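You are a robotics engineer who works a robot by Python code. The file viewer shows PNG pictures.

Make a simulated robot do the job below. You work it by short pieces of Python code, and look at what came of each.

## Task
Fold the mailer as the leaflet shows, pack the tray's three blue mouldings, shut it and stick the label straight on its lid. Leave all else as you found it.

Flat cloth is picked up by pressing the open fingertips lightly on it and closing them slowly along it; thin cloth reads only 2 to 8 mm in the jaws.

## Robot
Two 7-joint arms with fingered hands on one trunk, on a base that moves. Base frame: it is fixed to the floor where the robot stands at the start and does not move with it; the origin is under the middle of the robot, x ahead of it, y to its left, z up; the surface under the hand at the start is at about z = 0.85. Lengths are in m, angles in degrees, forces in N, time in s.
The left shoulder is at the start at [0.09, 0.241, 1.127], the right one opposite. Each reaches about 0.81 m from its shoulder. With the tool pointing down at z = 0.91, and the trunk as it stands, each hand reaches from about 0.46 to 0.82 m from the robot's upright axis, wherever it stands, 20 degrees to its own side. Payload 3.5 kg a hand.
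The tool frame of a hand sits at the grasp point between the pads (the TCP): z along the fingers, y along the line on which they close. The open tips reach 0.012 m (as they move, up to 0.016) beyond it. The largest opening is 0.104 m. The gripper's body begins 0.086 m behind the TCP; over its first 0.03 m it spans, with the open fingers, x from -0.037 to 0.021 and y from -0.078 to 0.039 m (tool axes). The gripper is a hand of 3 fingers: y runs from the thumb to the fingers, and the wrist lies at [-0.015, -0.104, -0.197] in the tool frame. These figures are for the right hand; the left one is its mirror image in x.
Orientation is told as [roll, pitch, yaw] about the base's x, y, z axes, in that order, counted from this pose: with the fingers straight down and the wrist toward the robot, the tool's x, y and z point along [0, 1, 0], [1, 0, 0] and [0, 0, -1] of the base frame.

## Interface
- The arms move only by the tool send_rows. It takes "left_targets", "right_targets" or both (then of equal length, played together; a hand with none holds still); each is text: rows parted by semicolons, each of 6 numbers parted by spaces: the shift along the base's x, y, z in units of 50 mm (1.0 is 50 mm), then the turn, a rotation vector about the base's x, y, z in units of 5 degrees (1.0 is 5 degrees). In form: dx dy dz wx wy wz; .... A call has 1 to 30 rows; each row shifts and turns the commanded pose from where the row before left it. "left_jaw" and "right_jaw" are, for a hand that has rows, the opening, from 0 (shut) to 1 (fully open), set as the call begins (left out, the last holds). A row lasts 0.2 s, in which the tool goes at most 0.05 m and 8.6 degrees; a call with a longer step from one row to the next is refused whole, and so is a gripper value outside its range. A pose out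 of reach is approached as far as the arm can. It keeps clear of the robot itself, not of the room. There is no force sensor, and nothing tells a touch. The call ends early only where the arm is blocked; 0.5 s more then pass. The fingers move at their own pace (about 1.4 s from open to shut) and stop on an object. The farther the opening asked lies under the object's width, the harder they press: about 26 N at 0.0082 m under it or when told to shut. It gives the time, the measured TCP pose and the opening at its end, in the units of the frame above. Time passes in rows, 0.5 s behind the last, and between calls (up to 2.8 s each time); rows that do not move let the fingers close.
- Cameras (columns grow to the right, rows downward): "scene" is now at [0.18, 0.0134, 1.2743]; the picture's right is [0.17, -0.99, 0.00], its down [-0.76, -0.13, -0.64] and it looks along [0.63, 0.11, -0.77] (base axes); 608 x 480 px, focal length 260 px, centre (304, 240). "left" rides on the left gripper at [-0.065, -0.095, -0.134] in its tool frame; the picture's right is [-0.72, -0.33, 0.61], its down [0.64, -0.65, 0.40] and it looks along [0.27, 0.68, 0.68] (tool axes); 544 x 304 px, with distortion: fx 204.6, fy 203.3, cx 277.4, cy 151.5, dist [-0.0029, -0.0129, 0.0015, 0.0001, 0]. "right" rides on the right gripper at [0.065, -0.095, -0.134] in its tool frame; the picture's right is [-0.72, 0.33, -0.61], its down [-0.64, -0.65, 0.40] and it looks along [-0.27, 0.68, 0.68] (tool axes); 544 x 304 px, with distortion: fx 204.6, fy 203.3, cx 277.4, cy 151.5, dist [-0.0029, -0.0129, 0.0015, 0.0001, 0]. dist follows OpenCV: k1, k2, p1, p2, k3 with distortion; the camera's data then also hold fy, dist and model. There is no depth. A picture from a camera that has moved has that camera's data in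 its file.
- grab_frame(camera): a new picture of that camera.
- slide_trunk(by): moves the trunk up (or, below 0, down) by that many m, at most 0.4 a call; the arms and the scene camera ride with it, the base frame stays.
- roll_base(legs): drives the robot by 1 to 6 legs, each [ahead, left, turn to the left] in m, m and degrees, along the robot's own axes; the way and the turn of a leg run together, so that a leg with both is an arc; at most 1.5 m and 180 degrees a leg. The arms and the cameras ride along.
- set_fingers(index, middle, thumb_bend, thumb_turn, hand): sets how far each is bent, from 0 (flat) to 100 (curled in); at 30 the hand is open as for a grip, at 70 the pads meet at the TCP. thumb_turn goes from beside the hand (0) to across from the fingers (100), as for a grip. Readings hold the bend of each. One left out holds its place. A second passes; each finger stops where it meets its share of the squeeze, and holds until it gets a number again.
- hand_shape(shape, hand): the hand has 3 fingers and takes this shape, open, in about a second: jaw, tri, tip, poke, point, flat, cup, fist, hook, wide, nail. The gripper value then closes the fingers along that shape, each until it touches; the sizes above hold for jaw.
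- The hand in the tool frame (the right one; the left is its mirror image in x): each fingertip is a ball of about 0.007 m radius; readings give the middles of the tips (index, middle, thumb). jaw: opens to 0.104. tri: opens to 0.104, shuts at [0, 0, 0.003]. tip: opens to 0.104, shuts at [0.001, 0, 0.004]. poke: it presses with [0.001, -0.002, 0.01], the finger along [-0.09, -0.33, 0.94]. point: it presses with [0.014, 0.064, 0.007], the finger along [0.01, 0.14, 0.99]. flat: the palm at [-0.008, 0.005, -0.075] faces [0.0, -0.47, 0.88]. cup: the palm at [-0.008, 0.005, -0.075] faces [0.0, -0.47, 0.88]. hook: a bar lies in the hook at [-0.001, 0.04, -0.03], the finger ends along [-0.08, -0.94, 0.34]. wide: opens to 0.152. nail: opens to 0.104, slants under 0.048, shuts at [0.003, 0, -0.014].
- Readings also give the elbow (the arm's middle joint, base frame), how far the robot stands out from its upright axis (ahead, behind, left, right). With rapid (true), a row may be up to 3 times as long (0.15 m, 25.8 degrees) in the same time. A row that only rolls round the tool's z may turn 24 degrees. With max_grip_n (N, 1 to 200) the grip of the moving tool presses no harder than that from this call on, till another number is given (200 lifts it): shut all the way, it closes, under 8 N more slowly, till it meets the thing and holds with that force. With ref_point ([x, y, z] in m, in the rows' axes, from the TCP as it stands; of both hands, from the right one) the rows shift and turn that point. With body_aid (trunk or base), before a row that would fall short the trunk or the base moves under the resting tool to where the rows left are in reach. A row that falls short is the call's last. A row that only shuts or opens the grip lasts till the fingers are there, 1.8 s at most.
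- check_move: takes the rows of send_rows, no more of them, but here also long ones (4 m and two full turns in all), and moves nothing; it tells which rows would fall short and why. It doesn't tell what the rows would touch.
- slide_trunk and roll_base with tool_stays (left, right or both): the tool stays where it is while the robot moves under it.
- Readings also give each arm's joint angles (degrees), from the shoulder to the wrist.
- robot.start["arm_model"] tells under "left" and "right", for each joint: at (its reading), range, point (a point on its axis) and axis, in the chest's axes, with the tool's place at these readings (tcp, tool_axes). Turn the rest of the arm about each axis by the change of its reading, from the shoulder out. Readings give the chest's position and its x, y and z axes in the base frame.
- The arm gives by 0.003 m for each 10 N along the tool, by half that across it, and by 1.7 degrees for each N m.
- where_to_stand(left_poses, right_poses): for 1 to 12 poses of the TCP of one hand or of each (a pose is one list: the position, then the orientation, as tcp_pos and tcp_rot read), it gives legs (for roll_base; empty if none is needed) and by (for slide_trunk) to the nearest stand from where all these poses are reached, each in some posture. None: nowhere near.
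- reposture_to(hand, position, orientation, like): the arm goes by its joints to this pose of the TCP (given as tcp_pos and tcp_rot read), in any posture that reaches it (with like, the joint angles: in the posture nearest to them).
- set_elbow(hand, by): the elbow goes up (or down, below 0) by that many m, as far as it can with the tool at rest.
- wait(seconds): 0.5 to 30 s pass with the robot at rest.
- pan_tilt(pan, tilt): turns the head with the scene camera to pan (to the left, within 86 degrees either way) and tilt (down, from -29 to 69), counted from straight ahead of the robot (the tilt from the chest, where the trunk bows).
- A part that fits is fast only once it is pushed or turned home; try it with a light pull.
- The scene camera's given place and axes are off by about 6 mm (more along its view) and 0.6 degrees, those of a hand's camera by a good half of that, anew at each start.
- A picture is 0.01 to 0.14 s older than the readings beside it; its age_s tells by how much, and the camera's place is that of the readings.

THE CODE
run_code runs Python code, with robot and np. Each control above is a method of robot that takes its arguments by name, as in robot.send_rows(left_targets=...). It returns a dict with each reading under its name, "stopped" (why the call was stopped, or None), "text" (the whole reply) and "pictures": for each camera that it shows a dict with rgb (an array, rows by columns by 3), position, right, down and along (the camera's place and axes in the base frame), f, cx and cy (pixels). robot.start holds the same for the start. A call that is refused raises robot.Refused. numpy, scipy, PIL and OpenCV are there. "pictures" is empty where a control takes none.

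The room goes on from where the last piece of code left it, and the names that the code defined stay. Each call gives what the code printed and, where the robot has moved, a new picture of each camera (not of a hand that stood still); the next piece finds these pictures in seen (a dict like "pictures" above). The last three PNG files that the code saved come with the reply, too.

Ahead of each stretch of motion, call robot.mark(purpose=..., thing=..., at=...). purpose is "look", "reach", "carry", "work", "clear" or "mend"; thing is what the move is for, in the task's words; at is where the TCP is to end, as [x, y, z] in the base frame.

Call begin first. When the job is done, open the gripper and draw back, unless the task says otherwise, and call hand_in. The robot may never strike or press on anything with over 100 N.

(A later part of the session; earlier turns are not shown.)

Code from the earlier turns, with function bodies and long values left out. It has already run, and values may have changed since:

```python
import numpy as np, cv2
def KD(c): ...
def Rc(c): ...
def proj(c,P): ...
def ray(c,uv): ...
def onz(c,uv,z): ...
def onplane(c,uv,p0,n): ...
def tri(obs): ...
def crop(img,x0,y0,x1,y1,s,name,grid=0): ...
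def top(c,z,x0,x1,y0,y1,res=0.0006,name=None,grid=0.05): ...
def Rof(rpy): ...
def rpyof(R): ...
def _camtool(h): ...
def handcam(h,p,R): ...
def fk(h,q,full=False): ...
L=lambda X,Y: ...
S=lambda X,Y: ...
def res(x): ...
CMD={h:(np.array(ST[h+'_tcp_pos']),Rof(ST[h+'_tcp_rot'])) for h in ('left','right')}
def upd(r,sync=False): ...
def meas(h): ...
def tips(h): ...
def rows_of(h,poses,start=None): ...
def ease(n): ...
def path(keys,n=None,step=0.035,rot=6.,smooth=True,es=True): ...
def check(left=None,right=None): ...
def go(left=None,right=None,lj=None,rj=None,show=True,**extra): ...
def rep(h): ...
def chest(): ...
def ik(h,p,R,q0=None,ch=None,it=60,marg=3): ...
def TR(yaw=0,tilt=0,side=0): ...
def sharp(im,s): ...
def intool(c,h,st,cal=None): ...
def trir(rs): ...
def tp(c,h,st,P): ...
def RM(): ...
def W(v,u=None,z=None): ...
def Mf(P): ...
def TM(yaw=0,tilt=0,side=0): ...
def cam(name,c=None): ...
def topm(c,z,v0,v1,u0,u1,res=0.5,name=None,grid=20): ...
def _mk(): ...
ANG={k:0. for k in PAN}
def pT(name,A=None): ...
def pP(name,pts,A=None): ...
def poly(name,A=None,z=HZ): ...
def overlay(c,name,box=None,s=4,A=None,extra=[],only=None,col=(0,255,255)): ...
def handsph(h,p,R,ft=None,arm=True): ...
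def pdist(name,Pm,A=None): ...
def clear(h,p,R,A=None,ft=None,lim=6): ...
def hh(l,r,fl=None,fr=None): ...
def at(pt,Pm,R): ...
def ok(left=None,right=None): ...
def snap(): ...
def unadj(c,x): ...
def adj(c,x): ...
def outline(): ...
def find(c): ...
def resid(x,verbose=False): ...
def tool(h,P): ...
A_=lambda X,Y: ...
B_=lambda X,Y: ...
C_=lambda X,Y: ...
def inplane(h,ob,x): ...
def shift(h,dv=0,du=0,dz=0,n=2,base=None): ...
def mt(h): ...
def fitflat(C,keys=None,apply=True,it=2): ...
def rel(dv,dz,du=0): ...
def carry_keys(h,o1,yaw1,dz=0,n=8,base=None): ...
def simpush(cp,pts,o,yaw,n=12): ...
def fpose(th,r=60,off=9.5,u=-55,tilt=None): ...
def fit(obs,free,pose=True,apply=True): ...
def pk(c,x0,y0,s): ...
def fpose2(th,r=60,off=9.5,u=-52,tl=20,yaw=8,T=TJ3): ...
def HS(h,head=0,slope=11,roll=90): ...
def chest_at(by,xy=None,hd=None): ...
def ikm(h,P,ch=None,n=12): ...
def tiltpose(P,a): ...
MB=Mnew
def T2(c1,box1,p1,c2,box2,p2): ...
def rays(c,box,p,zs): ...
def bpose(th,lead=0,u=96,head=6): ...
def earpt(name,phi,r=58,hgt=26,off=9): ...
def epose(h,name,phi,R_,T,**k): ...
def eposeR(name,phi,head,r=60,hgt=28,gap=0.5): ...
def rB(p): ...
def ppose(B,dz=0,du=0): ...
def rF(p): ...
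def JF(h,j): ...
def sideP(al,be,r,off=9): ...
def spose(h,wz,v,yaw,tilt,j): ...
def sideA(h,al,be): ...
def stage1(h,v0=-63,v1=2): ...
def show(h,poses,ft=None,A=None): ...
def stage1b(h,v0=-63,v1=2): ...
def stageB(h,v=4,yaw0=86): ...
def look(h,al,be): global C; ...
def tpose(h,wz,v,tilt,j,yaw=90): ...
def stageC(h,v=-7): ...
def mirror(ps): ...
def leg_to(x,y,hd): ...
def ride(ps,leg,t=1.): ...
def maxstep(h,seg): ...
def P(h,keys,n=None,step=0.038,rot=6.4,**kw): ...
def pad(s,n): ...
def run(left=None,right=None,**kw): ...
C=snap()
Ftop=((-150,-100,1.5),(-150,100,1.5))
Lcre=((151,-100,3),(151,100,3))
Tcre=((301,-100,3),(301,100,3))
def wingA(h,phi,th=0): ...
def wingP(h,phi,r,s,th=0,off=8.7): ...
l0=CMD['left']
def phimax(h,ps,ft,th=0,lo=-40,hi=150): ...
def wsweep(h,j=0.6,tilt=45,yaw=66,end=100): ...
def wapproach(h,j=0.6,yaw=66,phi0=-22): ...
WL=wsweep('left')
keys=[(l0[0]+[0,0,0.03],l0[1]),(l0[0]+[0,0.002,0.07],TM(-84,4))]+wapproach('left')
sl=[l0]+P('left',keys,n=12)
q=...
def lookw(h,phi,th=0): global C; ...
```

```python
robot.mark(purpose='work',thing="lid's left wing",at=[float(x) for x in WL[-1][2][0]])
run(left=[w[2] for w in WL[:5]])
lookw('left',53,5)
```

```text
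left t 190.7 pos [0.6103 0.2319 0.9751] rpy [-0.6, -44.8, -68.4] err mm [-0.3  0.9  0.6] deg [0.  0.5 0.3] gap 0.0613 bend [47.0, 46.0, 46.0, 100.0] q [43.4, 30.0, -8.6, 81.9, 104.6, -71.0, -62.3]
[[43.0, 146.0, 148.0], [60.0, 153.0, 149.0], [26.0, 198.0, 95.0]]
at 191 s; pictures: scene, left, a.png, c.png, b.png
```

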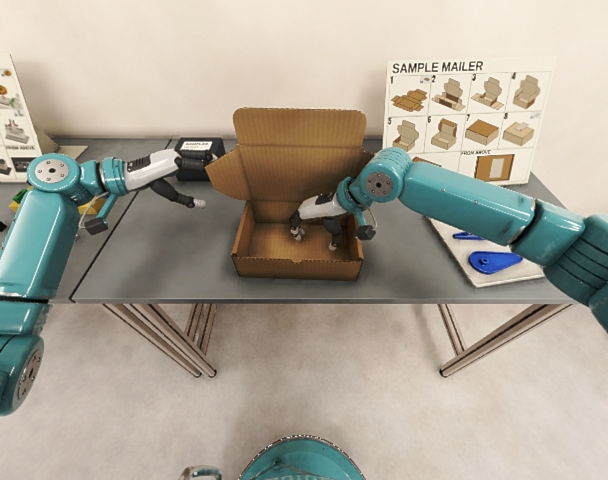

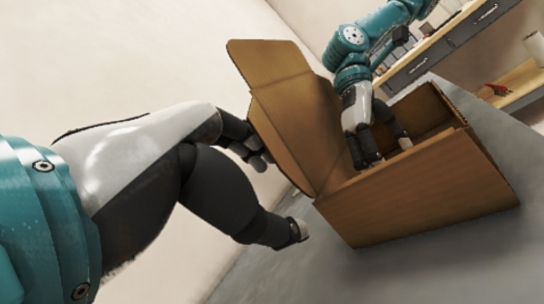

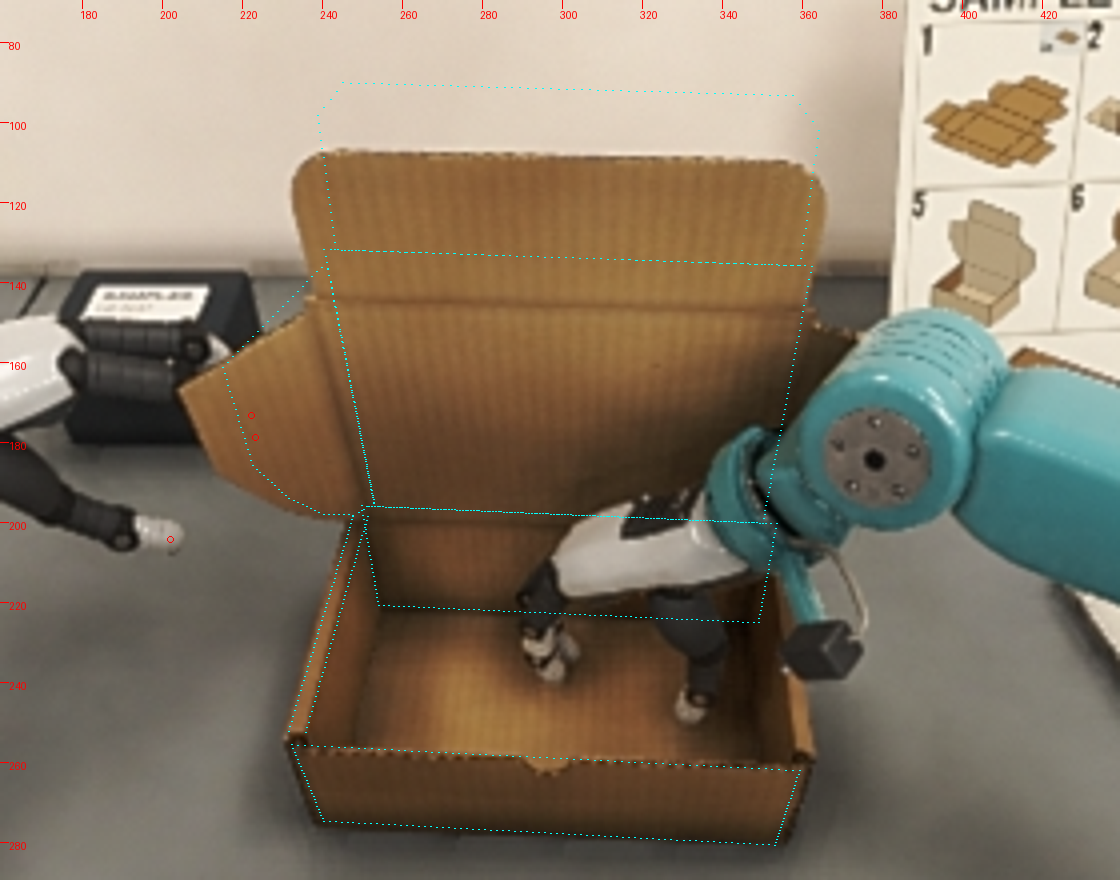

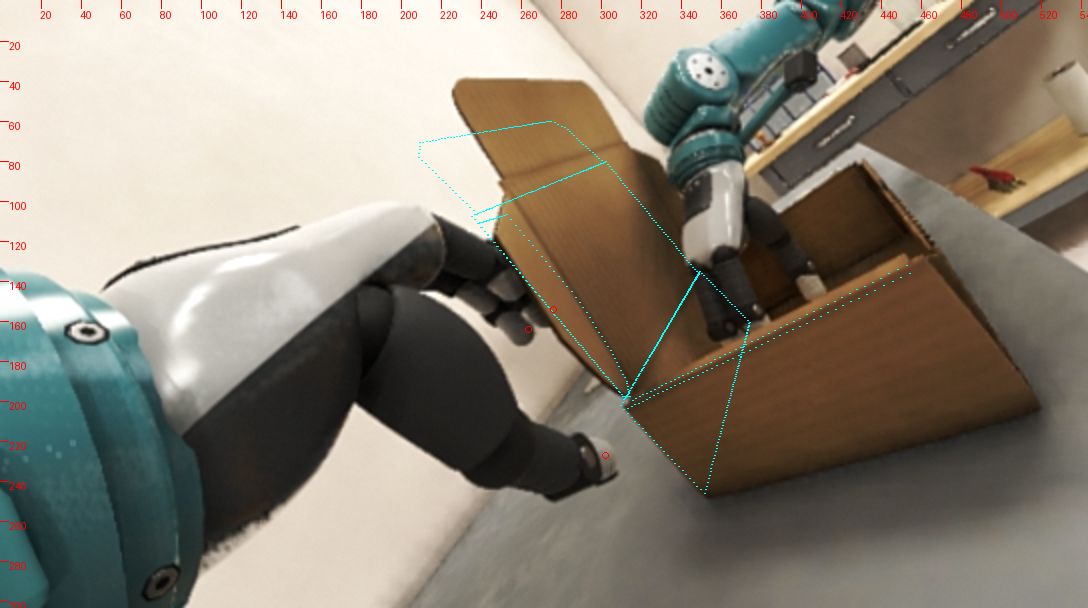

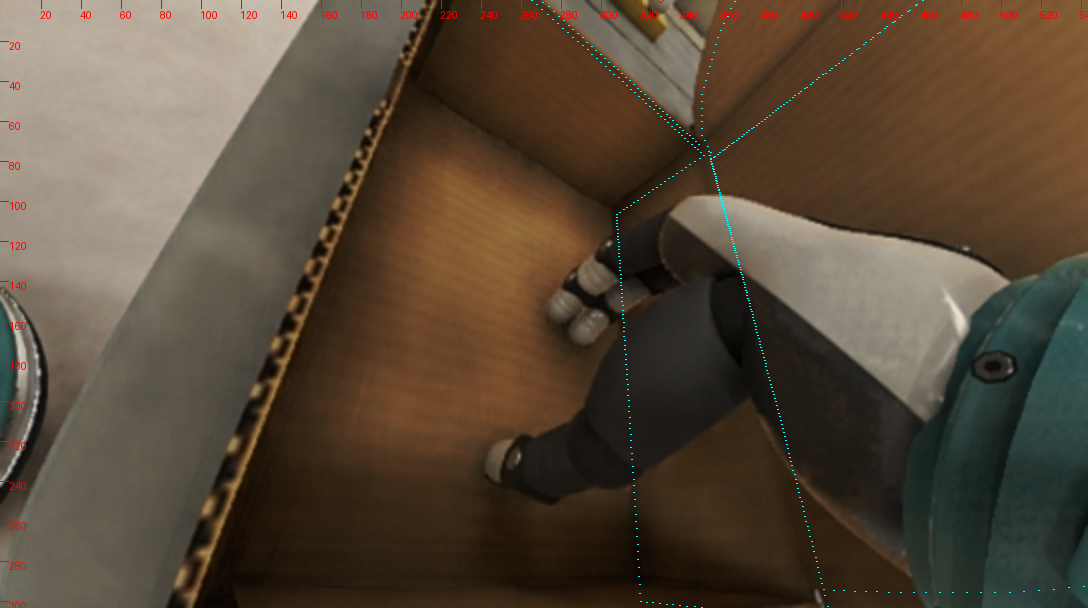

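```python
s_=pk(C['scene'],160,70,4); r_=pk(C['right'],0,0,2); l_=pk(C['left'],0,0,2)
Ttop=((367,-80,1.5),(367,80,1.5))
obs=[s_('F',Ftop,350,749),s_('F',Ftop,720,764),s_('base',((-78.5,-100,0),(-78.5,100,0)),340,827),s_('base',((-78.5,-100,0),(-78.5,100,0)),720,842),
 s_('F',(-150,114.5,1.5),295,745),s_('F',(-150,-114.5,1.5),805,766),
 s_('B',Lcre,420,522),s_('lid',Tcre,400,301),s_('lid',Tcre,720,312),s_('lid',(301,107,3),305,297),s_('tuck',Ttop,400,150),s_('tuck',Ttop,720,159),
 s_('wL',(274,171,3),180,390),s_('wL',(220,171,3),215,468),
 l_('oL',(-78,118,0),1040,408),l_('oL',(78,118,0),706,495),l_('lid',(301,107,1.5),500,180),l_('wL',(274,171,1.5),494,236),l_('tuck',Ttop,520,79),l_('lid',(301,-107,1.5),628,143)]
A0=dict(ANG); ANG['lid']=18; ANG['wL']=33
fit(obs,['F','B','lid','wL','tuck'])
print(MB, np.round(Mf(tips('left'))))
T=pT('wL'); print('tips in wing frame',np.round((Mf(tips('left'))-T[:3,3])@T[:3,:3],1))
print(clear('left',*meas('left'),None,None,10),clear('right',*meas('right'),None,None,25))
overlay(C['scene'],'a.png',box=(160,70,440,290),s=4,only=['B','lid','tuck','wL','F','sL'])
overlay(C['left'],'c.png',box=(200,20,420,260),s=4,only=['B','lid','tuck','wL','sL','oL'])
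```

```text
shift [ 0.1 -1.5] dyaw 1.1 {'F': np.float64(86.0), 'B': np.float64(91.3), 'lid': np.float64(10.4), 'wL': np.float64(22.5), 'tuck': np.float64(-1.2)} res [ 0.1 -0.4  0.6  0.4  0.6  0.6  0.2 -0.2 -0.6  0.1 -0.6  0.8  0.5  0.5  0.1 -0.1 -1.3  0.7 -0.3  0.4  1.  -0.9  2.4  1.3  0.7 -0.2 -2.2  0.5  0.  -0.5]
{'o': array([0.5636, 0.0575, 0.8503]), 'yaw': np.float64(-2.0565493236085457)} [[ 46. 147. 148.]
 [ 63. 153. 149.]
 [ 30. 199.  95.]]
tips in wing frame [[228.4 149.3  -0.6]
 [225.4 148.5 -18.2]
 [179.4 207.7   3.6]]
{'wL': ('indextip', -6.4)} {'base': ('middletip', 1.5), 'B': ('middle', 24.3), 'lid': ('wrist', 17.1), 'tuck': ('wrist', 22.4), 'eFR': ('thumb', 19.6), 'eBR': ('thumb', 22.1), 'wR': ('wrist', 17.1), 'oR': ('thumb', 22.4), 'sR': ('thumb', 16.0), 'iR': ('thumb', 14.4), 'table': ('middletip', 4.5)}
at 191 s; pictures: a.png, c.png
```

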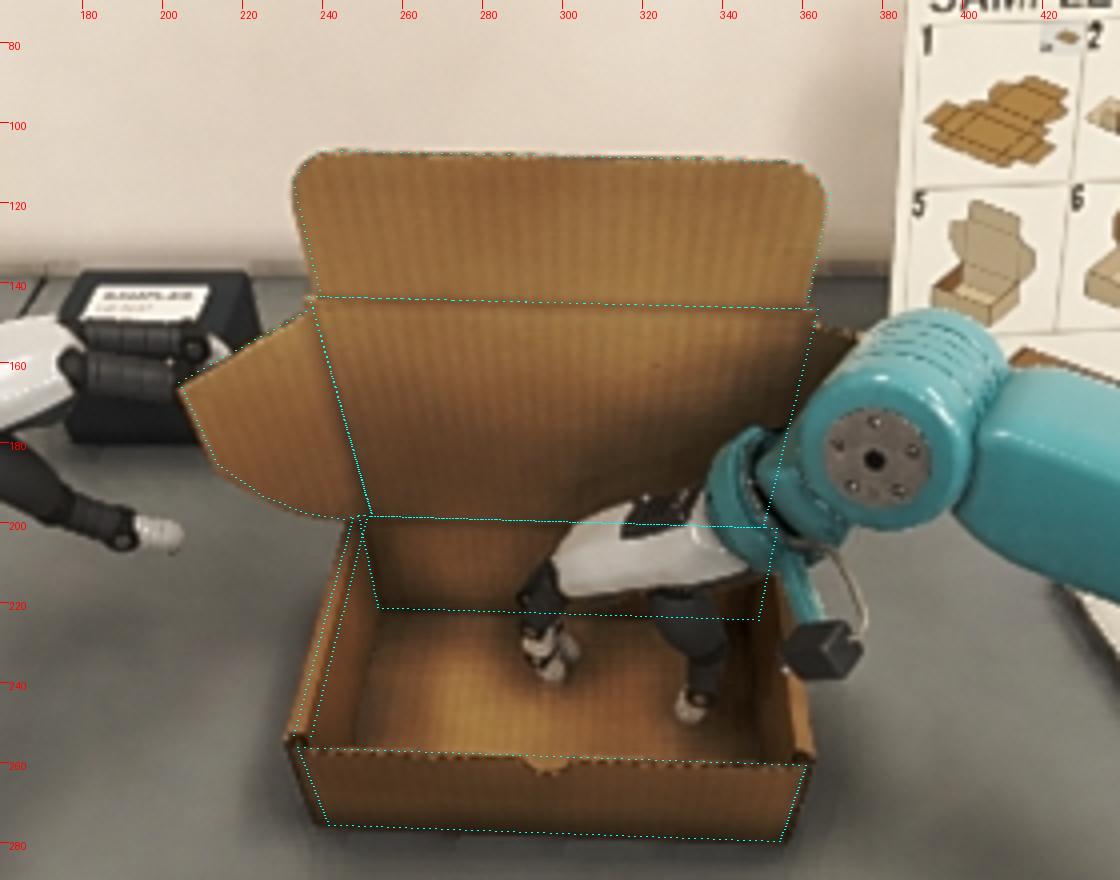

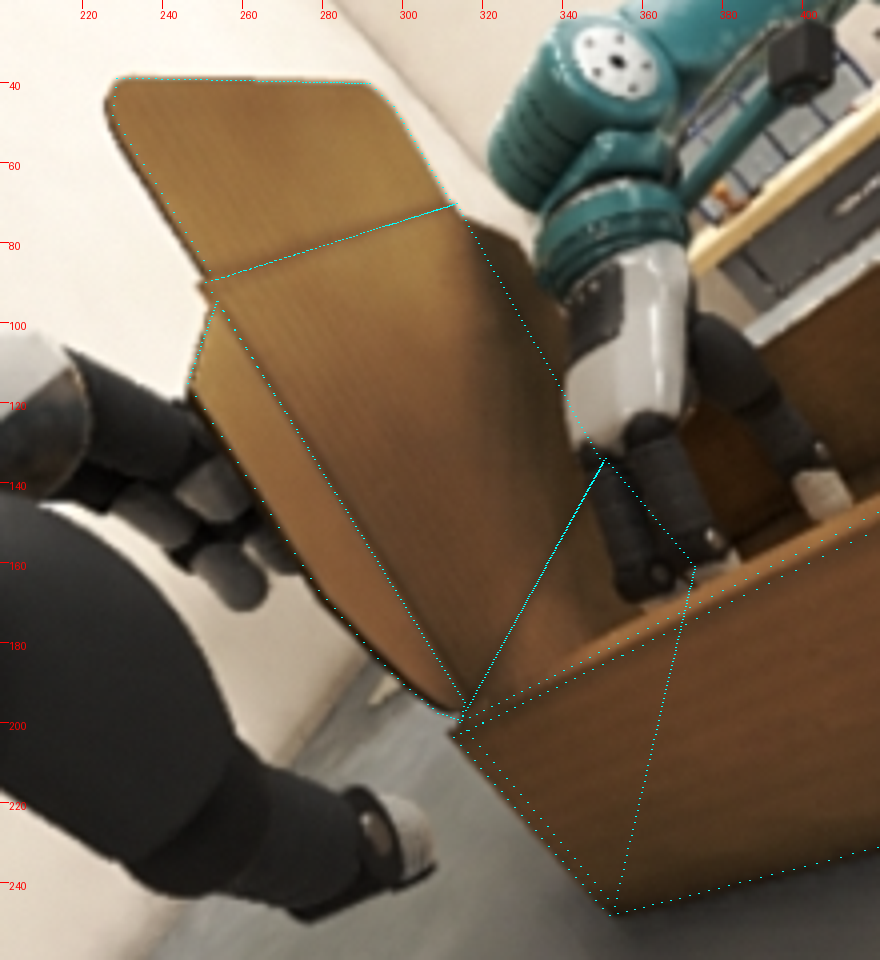

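```python
Rw=CMD['left'][1]; f=JF('left',.6)[0]
seg=[at(f,p,Rw) for p in ((40,138,148),(35,128,149),(33,117,150),(34,106,151))]
print(maxstep('left',seg))
robot.mark(purpose='work',thing="lid's left wing",at=[float(x) for x in seg[-1][0]])
run(left=seg)
ANG['lid']=0; ANG['B']=90
lookw('left',98,3)
```

```text
(np.float64(0.0112), np.float64(0.0))
left t 191.9 pos [0.5964 0.1947 0.9768] rpy [-0.5, -44.9, -68.6] err mm [ 0.   2.5 -0.3] deg [-0.   0.4  0.2] gap 0.0643 bend [45.0, 46.0, 46.0, 100.0] q [40.6, 28.3, -10.6, 90.1, 100.8, -66.3, -56.8]
[[35.0, 107.0, 150.0], [50.0, 115.0, 151.0], [18.0, 162.0, 97.0]]
at 192 s; pictures: scene, left, a.png, c.png, b.png
```

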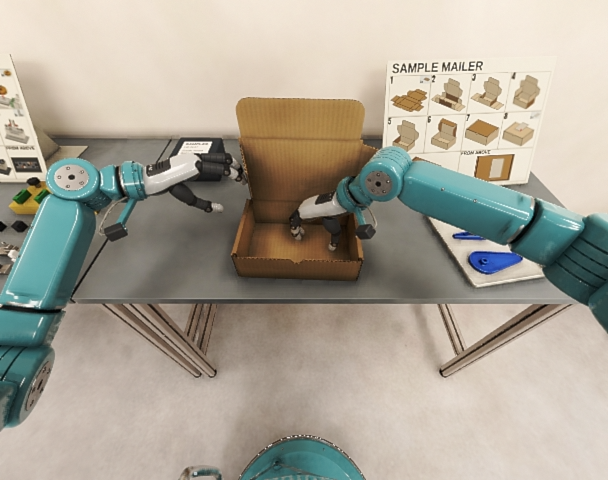

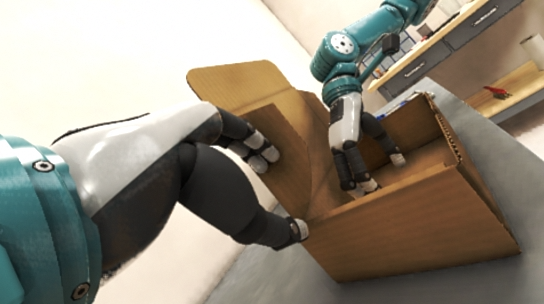

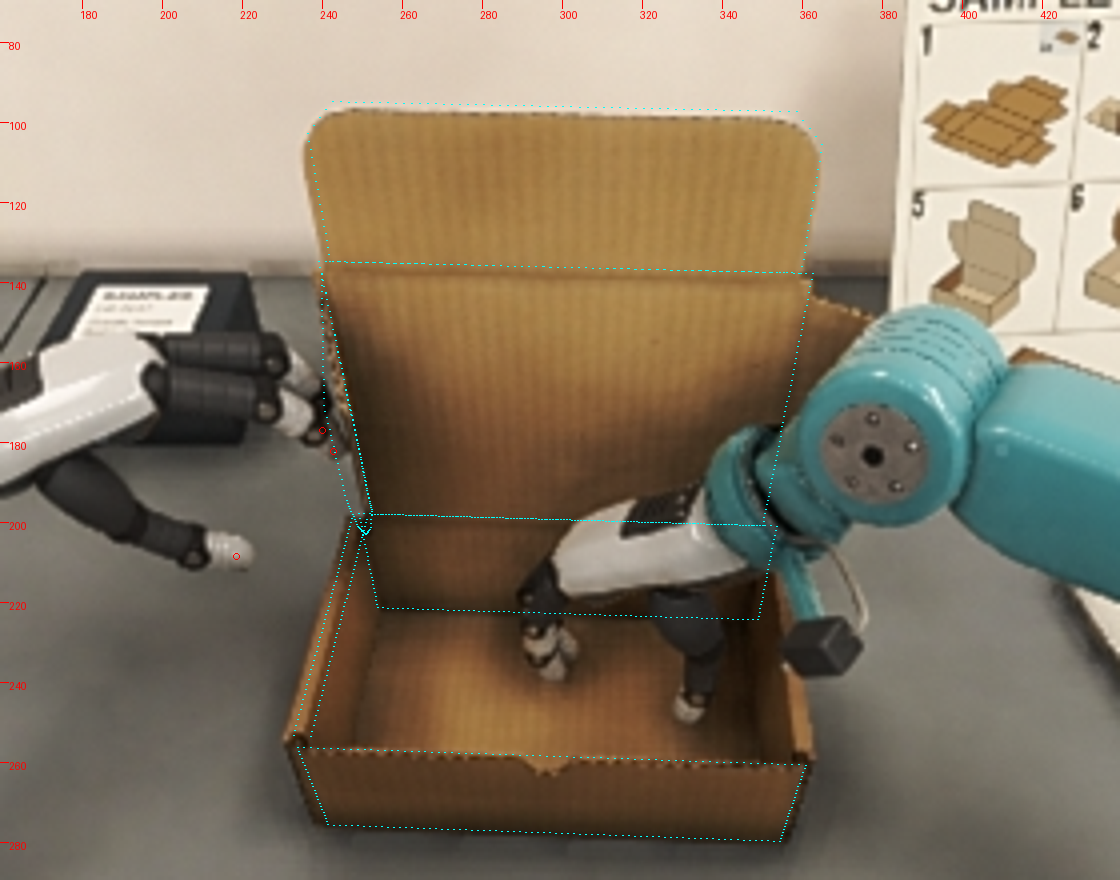

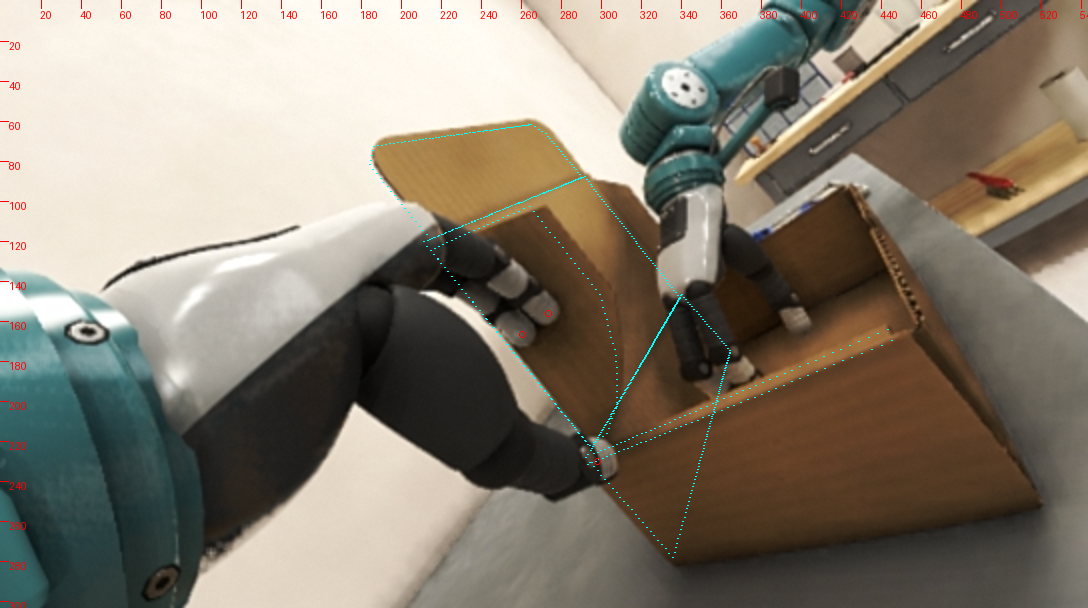

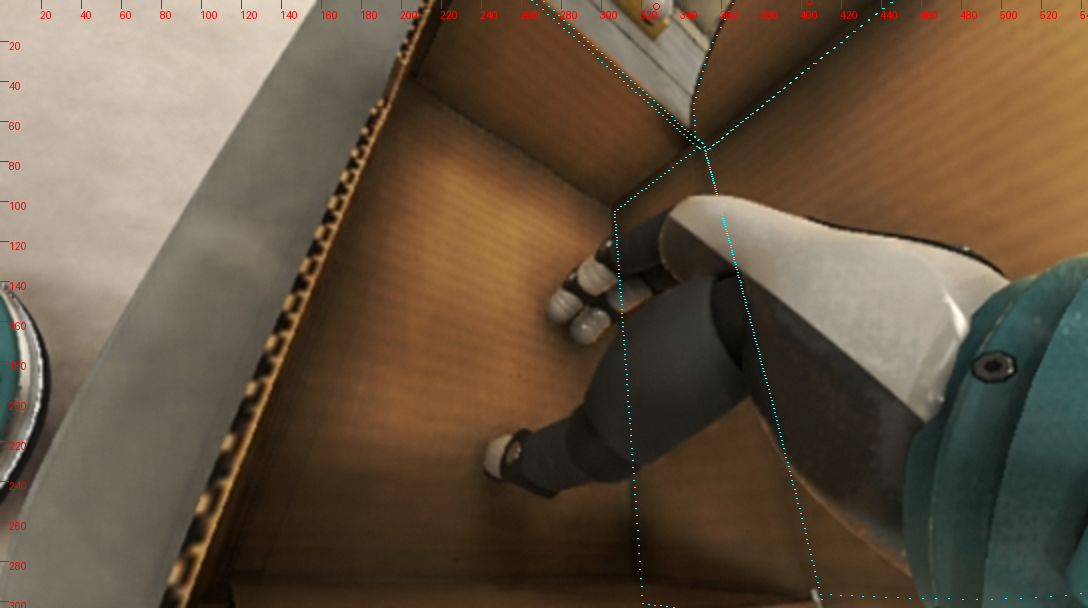

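```python
ANG.update(B=89,lid=3,wL=68,wR=-9,tuck=-2)
holdL=(W(-2,36,7.5),TM(-55,0)); f=JF('left',.6)[0]
lk=[at(f,(28,138,150),Rw),(W(-12,135,130),TM(-60,30)),(W(-8,50,108),TM(-56,6)),(W(-2,37,65),TM(-55,0)),(W(-2,36,25),TM(-55,0)),holdL]
r0=CMD['right']
rk=[(r0[0]+[0,0,0.03],r0[1]),(r0[0]+[-0.005,-0.004,0.095],TM(67,4)),(W(-5,-105,118),TM(70,16))]+wapproach('right',phi0=-29)
sl=P('left',lk,n=13); sr=P('right',rk,n=14); print(len(sl),len(sr))
show('left',sl,JF('left',.6)); show('right',sr,JF('right',.6))
print([hh(a,b,JF('left',.6),JF('right',.6))[0] for a,b in zip(pad(sl,len(sr)),sr)])
A=dict(ANG); A['lid']=14;A['B']=91
print(clear('left',*holdL,A,JF('left',.6),20))
print(ok(pad(sl,len(sr)),sr))
```

```text
13 14
[0.594 0.215 0.976] [  0. -45. -69.] tips [[31, 129, 150], [47, 135, 150], [15, 182, 96]] {'wL': ('indextip', -5.3)}
[0.59  0.224 0.976] [ -0. -44. -69.] tips [[27, 137, 149], [42, 144, 149], [10, 191, 97]] {'wL': ('indextip', 1.2)}
[0.579 0.219 0.977] [ -0. -40. -66.] tips [[18, 130, 148], [33, 137, 148], [-3, 187, 100]] {'wL': ('index', -7.2)}
[0.564 0.207 0.979] [ -0. -35. -64.] tips [[5, 117, 148], [20, 124, 147], [-19, 176, 104]] {'wL': ('middle', -8.0)}
[0.556 0.192 0.98 ] [ -0. -30. -62.] tips [[0, 100, 145], [15, 109, 145], [-28, 162, 108]] {'wL': ('middle', 0.5)}
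[0.556 0.172 0.979] [ -0. -23. -61.] tips [[3, 79, 140], [17, 88, 140], [-29, 144, 110]] {}
[0.557 0.146 0.974] [ -0. -17. -60.] tips [[5, 54, 131], [19, 63, 131], [-30, 120, 109]] {}
[0.557 0.123 0.967] [ -0. -11. -59.] tips [[7, 30, 120], [21, 39, 120], [-30, 97, 106]] {}
[0.558 0.106 0.957] [ -0.  -6. -58.] tips [[9, 13, 106], [23, 23, 106], [-29, 81, 100]] {}
[0.562 0.096 0.926] [ -0.  -1. -57.] tips [[14, 3, 73], [28, 13, 73], [-25, 70, 72]] {}
[0.563 0.094 0.898] [  0.   0. -57.] tips [[15, 2, 44], [29, 11, 44], [-24, 68, 45]] {}
[0.563 0.094 0.875] [  0.   0. -57.] tips [[15, 1, 21], [29, 11, 21], [-24, 68, 22]] {}
[0.563 0.094 0.858] [  0.   0. -57.] tips [[15, 1, 3], [29, 11, 3], [-24, 68, 4]] {'base': ('indextip', -6.5), 'table': ('indextip', -3.5)}
[0.575 0.022 0.876] [ 0.  0. 65.] tips [[22, 3, 22], [38, -4, 22], [-2, -71, 23]] {}
[0.575 0.022 0.9  ] [-0. -1. 65.] tips [[22, 3, 46], [38, -4, 46], [-2, -71, 46]] {}
[0.573 0.021 0.932] [-0. -2. 65.] tips [[20, 2, 79], [36, -5, 79], [-4, -72, 77]] {}
[0.57  0.018 0.955] [ 0. -5. 65.] tips [[17, -2, 104], [33, -8, 104], [-7, -75, 98]] {}
[ 0.561 -0.008  0.964] [  0. -10.  66.] tips [[8, -28, 116], [24, -34, 116], [-14, -101, 104]] {}
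[ 0.555 -0.049  0.968] [  0. -16.  68.] tips [[2, -69, 125], [18, -74, 125], [-17, -141, 104]] {}
[ 0.565 -0.087  0.97 ] [  0. -21.  70.] tips [[12, -107, 129], [28, -113, 129], [-4, -178, 102]] {}
[ 0.583 -0.123  0.97 ] [  0. -26.  73.] tips [[29, -143, 133], [46, -147, 133], [17, -212, 100]] {}
[ 0.597 -0.144  0.972] [ -0. -31.  72.] tips [[45, -165, 138], [61, -170, 138], [32, -231, 99]] {}
[ 0.609 -0.16   0.975] [ -0. -36.  69.] tips [[58, -183, 144], [74, -188, 144], [44, -244, 99]] {}
[ 0.624 -0.168  0.977] [ -0. -41.  67.] tips [[74, -191, 148], [90, -198, 148], [58, -249, 98]] {}
[ 0.649 -0.162  0.975] [ -0. -44.  64.] tips [[100, -187, 149], [115, -194, 149], [83, -241, 96]] {}
[ 0.658 -0.147  0.975] [  0. -45.  64.] tips [[108, -172, 149], [124, -179, 149], [91, -225, 95]] {}
[ 0.66  -0.127  0.977] [  0. -45.  64.] tips [[110, -151, 151], [125, -158, 151], [93, -204, 97]] {'wR': ('index', 3.8)}
[121, 119, 106, 95, 107, 127, 140, 152, 158, 167, 183, 194, 193, 178]
{'base': ('indextip', -6.5), 'wL': ('wrist', -11.6), 'iL': ('thumb', 19.5), 'table': ('indextip', -3.5)}
True
at 192 s; pictures: scene
```

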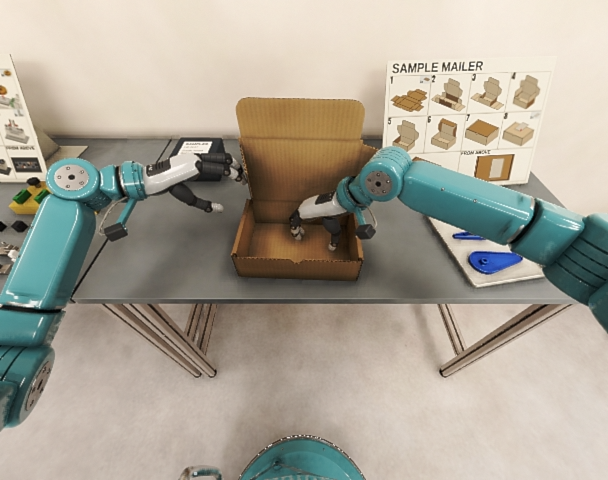

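```python
for yaw,v,u in ((45,-10,25),(40,-8,20),(35,-6,20),(45,-14,15),(30,-4,15)):
    hp=(W(v,u,7.5),TM(-yaw,0)); print(yaw,v,u,clear('left',*hp,A,JF('left',.6),22),ikm('left',hp,n=2))
```

```text
45 -10 25 {'base': ('indextip', -6.5), 'F': ('thumb', 18.4), 'wL': ('wrist', 16.1), 'table': ('indextip', -3.5)} (43, [62.0, 25.0, -60.0, 101.0, 49.0, -69.0, 15.0], np.float64(0.996))
40 -8 20 {'base': ('indextip', -6.5), 'F': ('thumb', 17.7), 'table': ('indextip', -3.5)} (43, [61.0, 24.0, -60.0, 101.0, 44.0, -72.0, 21.0], np.float64(0.991))
35 -6 20 {'base': ('indextip', -6.5), 'F': ('thumb', 17.4), 'table': ('indextip', -3.5)} (41, [60.0, 23.0, -59.0, 102.0, 39.0, -74.0, 26.0], np.float64(0.986))
45 -14 15 {'base': ('indextip', -6.5), 'F': ('thumb', 14.4), 'table': ('indextip', -3.5)} (43, [61.0, 24.0, -61.0, 101.0, 47.0, -70.0, 16.0], np.float64(0.994))
30 -4 15 {'base': ('indextip', -6.5), 'F': ('thumb', 17.3), 'B': ('middle', 21.4), 'table': ('indextip', -3.5)} (38, [59.0, 20.0, -58.0, 102.0, 35.0, -77.0, 31.0], np.float64(0.98))
at 192 s; pictures: none, as the robot has not moved
```

```python
holdL=(W(-10,18,7),TM(-42,0))
lk=[at(f,(28,140,150),Rw),at(f,(-18,146,148),TM(-60,40)),(W(-40,95,120),TM(-52,22)),(W(-16,28,104),TM(-44,4)),(W(-10,18,62),TM(-42,0)),(W(-10,18,24),TM(-42,0)),holdL]
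sl=P('left',lk,n=15); print(len(sl),len(sr),maxstep('left',sl))
show('left',sl,JF('left',.6))
print([hh(a,b,JF('left',.6),JF('right',.6))[0] for a,b in zip(sl,pad(sr,len(sl)))])
print(ok(sl,pad(sr,len(sl))))
```

```text
15 14 (np.float64(0.0317), np.float64(6.0))
[0.595 0.213 0.976] [  0. -45. -69.] tips [[32, 126, 150], [48, 133, 150], [16, 180, 96]] {'wL': ('indextip', -6.9)}
[0.591 0.227 0.976] [ -0. -45. -69.] tips [[27, 141, 150], [43, 147, 150], [11, 194, 96]] {'wL': ('indextip', 4.6)}
[0.564 0.233 0.976] [ -0. -42. -65.] tips [[3, 145, 149], [18, 153, 149], [-18, 199, 98]] {}
[0.54  0.235 0.977] [ -0. -39. -62.] tips [[-19, 146, 148], [-4, 154, 148], [-44, 201, 99]] {}
[0.534 0.221 0.976] [ -0. -34. -59.] tips [[-22, 131, 144], [-8, 140, 144], [-52, 189, 101]] {}
[0.529 0.193 0.974] [ -0. -29. -57.] tips [[-24, 102, 139], [-10, 112, 139], [-58, 161, 102]] {}
[0.527 0.162 0.971] [ -0. -24. -55.] tips [[-23, 71, 133], [-9, 81, 133], [-61, 131, 102]] {}
[0.529 0.138 0.968] [ -0. -18. -52.] tips [[-18, 47, 126], [-5, 57, 126], [-61, 107, 103]] {}
[0.536 0.115 0.965] [ -0. -13. -50.] tips [[-9, 24, 119], [4, 35, 119], [-55, 84, 103]] {}
[0.544 0.095 0.96 ] [ -0.  -8. -48.] tips [[2, 6, 111], [14, 18, 110], [-48, 65, 101]] {}
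[0.55  0.083 0.95 ] [ -0.  -3. -46.] tips [[9, -5, 98], [21, 7, 98], [-43, 52, 95]] {}
[0.554 0.076 0.92 ] [ -0.  -1. -44.] tips [[14, -12, 66], [25, 1, 66], [-39, 45, 66]] {}
[0.554 0.076 0.894] [  0.   0. -44.] tips [[14, -12, 40], [26, 1, 40], [-39, 44, 41]] {}
[0.554 0.076 0.874] [  0.   0. -44.] tips [[14, -12, 19], [26, 1, 19], [-39, 44, 20]] {}
[0.554 0.076 0.857] [  0.   0. -44.] tips [[14, -12, 3], [26, 1, 3], [-39, 44, 4]] {'base': ('indextip', -7.0), 'table': ('indextip', -4.0)}
[119, 122, 122, 128, 141, 153, 163, 176, 176, 174, 172, 172, 169, 161, 168]
True
at 192 s; pictures: scene
```

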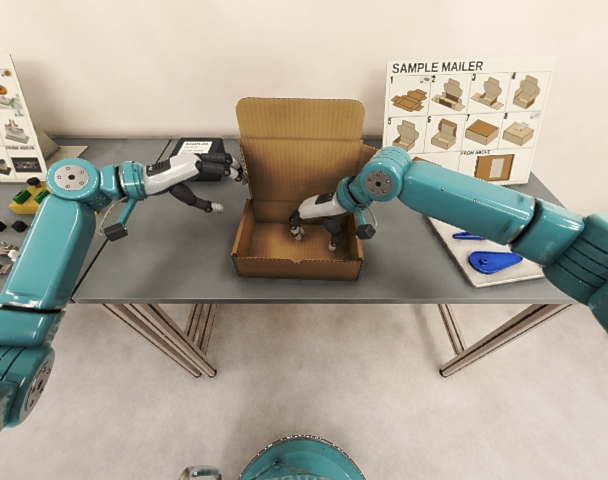

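```python
ANG.update(B=87,lid=1)
rk=[(r0[0]+[0,0,0.03],r0[1]),(r0[0]+[-0.005,-0.004,0.095],TM(67,4)),(W(-5,-105,118),TM(70,16))]+wapproach('right',phi0=-29)
sr=[r0]+P('right',rk,n=14); print(len(sr)); show('right',sr[-5:],JF('right',.6))
robot.mark(purpose='reach',thing="lid's right wing",at=[float(x) for x in sr[-1][0]])
run(sl,sr)
lookw('right',-9)
```

```text
15
[ 0.611 -0.162  0.975] [ -0. -37.  69.] tips [[61, -185, 145], [77, -191, 145], [46, -246, 99]] {}
[ 0.627 -0.168  0.977] [ -0. -42.  66.] tips [[78, -192, 149], [94, -198, 149], [62, -248, 98]] {}
[ 0.656 -0.162  0.975] [ -0. -44.  64.] tips [[107, -186, 149], [123, -193, 149], [90, -240, 96]] {}
[ 0.666 -0.148  0.975] [  0. -45.  64.] tips [[116, -172, 149], [132, -179, 149], [99, -225, 95]] {}
[ 0.668 -0.127  0.974] [  0. -45.  64.] tips [[118, -151, 148], [133, -158, 148], [101, -204, 94]] {'wR': ('index', 1.2)}
left t 195.8 pos [0.5561 0.0751 0.8645] rpy [0.0, -0.4, -43.8] err mm [ 1.9 -0.7  7.2] deg [-0.3 -0.3  0.3] gap 0.0619 bend [46.0, 47.0, 46.0, 100.0] q [52.7, 17.4, -47.0, 101.2, 39.2, -79.2, 10.6]
right t 195.8 pos [ 0.6663 -0.1272  0.9734] rpy [0.2, -44.9, 64.1] err mm [-1.8 -0.2 -0.9] deg [-0.   0.2  0.3] gap 0.0614 bend [46.0, 46.0, 46.0, 99.0] q [59.9, 41.3, -42.0, 70.7, 130.5, -50.9, -74.6]
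[[116.0, -152.0, 148.0], [131.0, -159.0, 148.0], [99.0, -205.0, 93.0]]
at 196 s; pictures: scene, right, left, a.png, c.png, b.png
```

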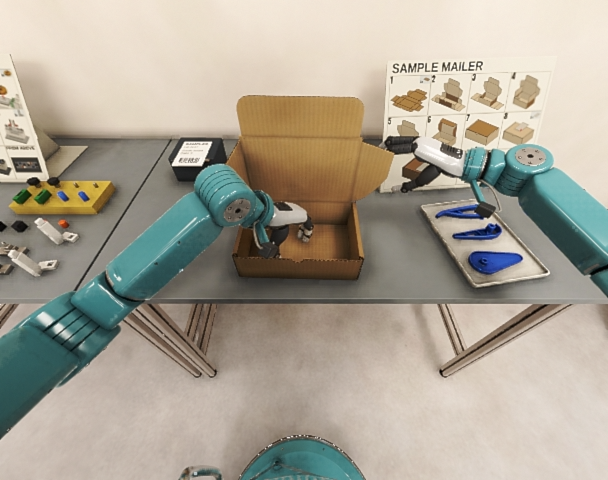

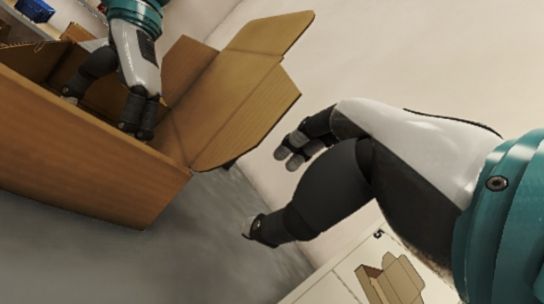

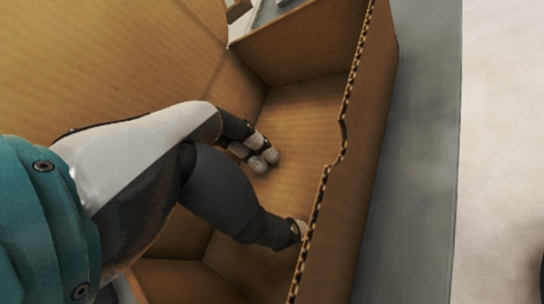

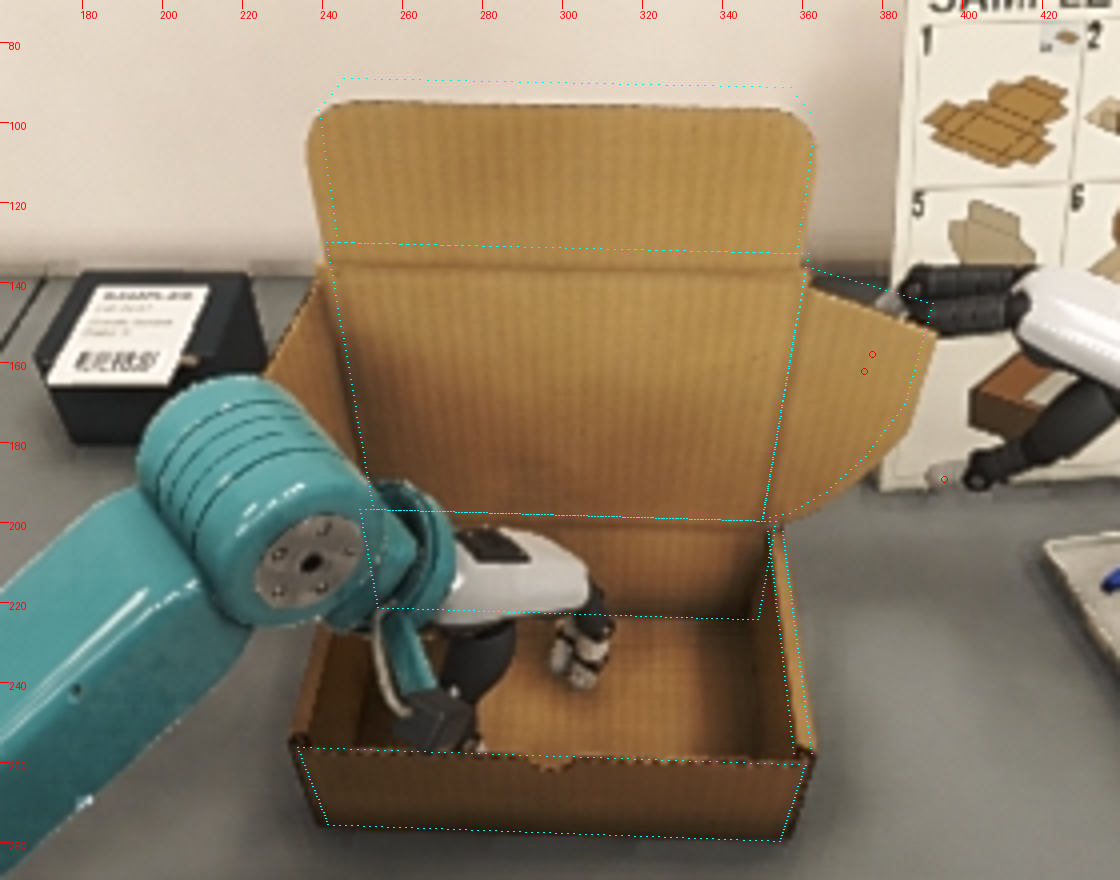

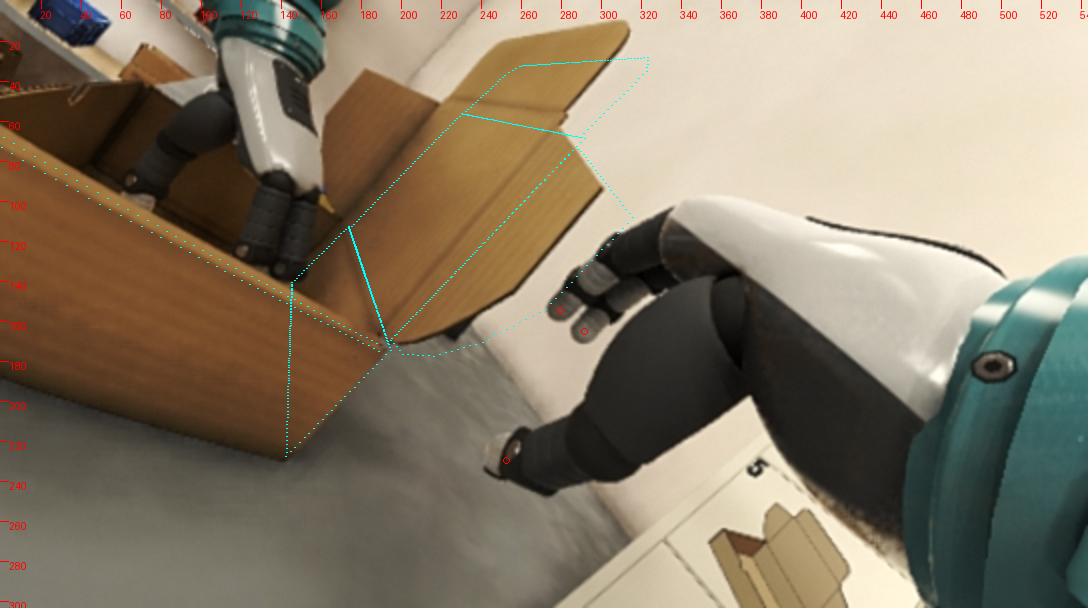

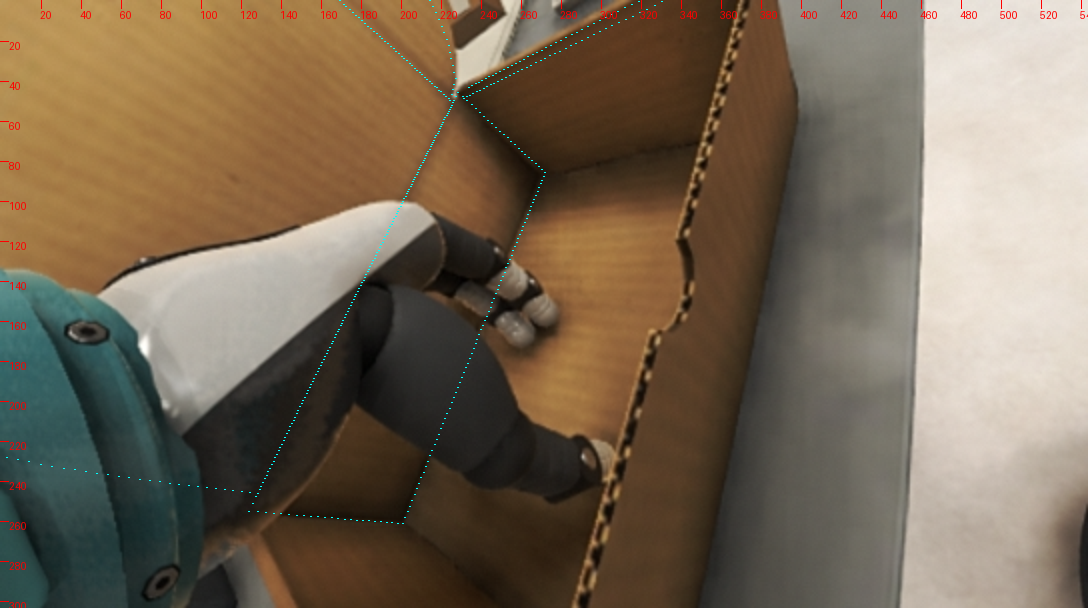

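```python
Rw=CMD['right'][1]; f=JF('right',.6)[0]
seg=[at(f,(v,-w,z),Rw) for v,w,z in ((100,156,148),(80,161,148),(64,160,148),(52,155,148),(43,147,148),(37,138,148),(33,128,149),(31,117,150),(32,106,151))]
print(maxstep('right',seg))
robot.mark(purpose='work',thing="lid's right wing",at=[float(x) for x in seg[-1][0]])
run(right=seg)
ANG.update(B=90.5,lid=4)
lookw('right',98,1)
```

```text
(np.float64(0.0206), np.float64(0.0))
right t 198.0 pos [ 0.581  -0.0806  0.9767] rpy [0.0, -45.0, 63.9] err mm [-3.  -1.5 -0.4] deg [-0.  0. -0.] gap 0.0618 bend [46.0, 46.0, 46.0, 99.0] q [50.7, 52.7, -45.3, 100.6, 126.6, -32.3, -63.2]
[[29.0, -107.0, 151.0], [45.0, -115.0, 152.0], [12.0, -161.0, 97.0]]
at 198 s; pictures: scene, right, a.png, c.png, b.png
```

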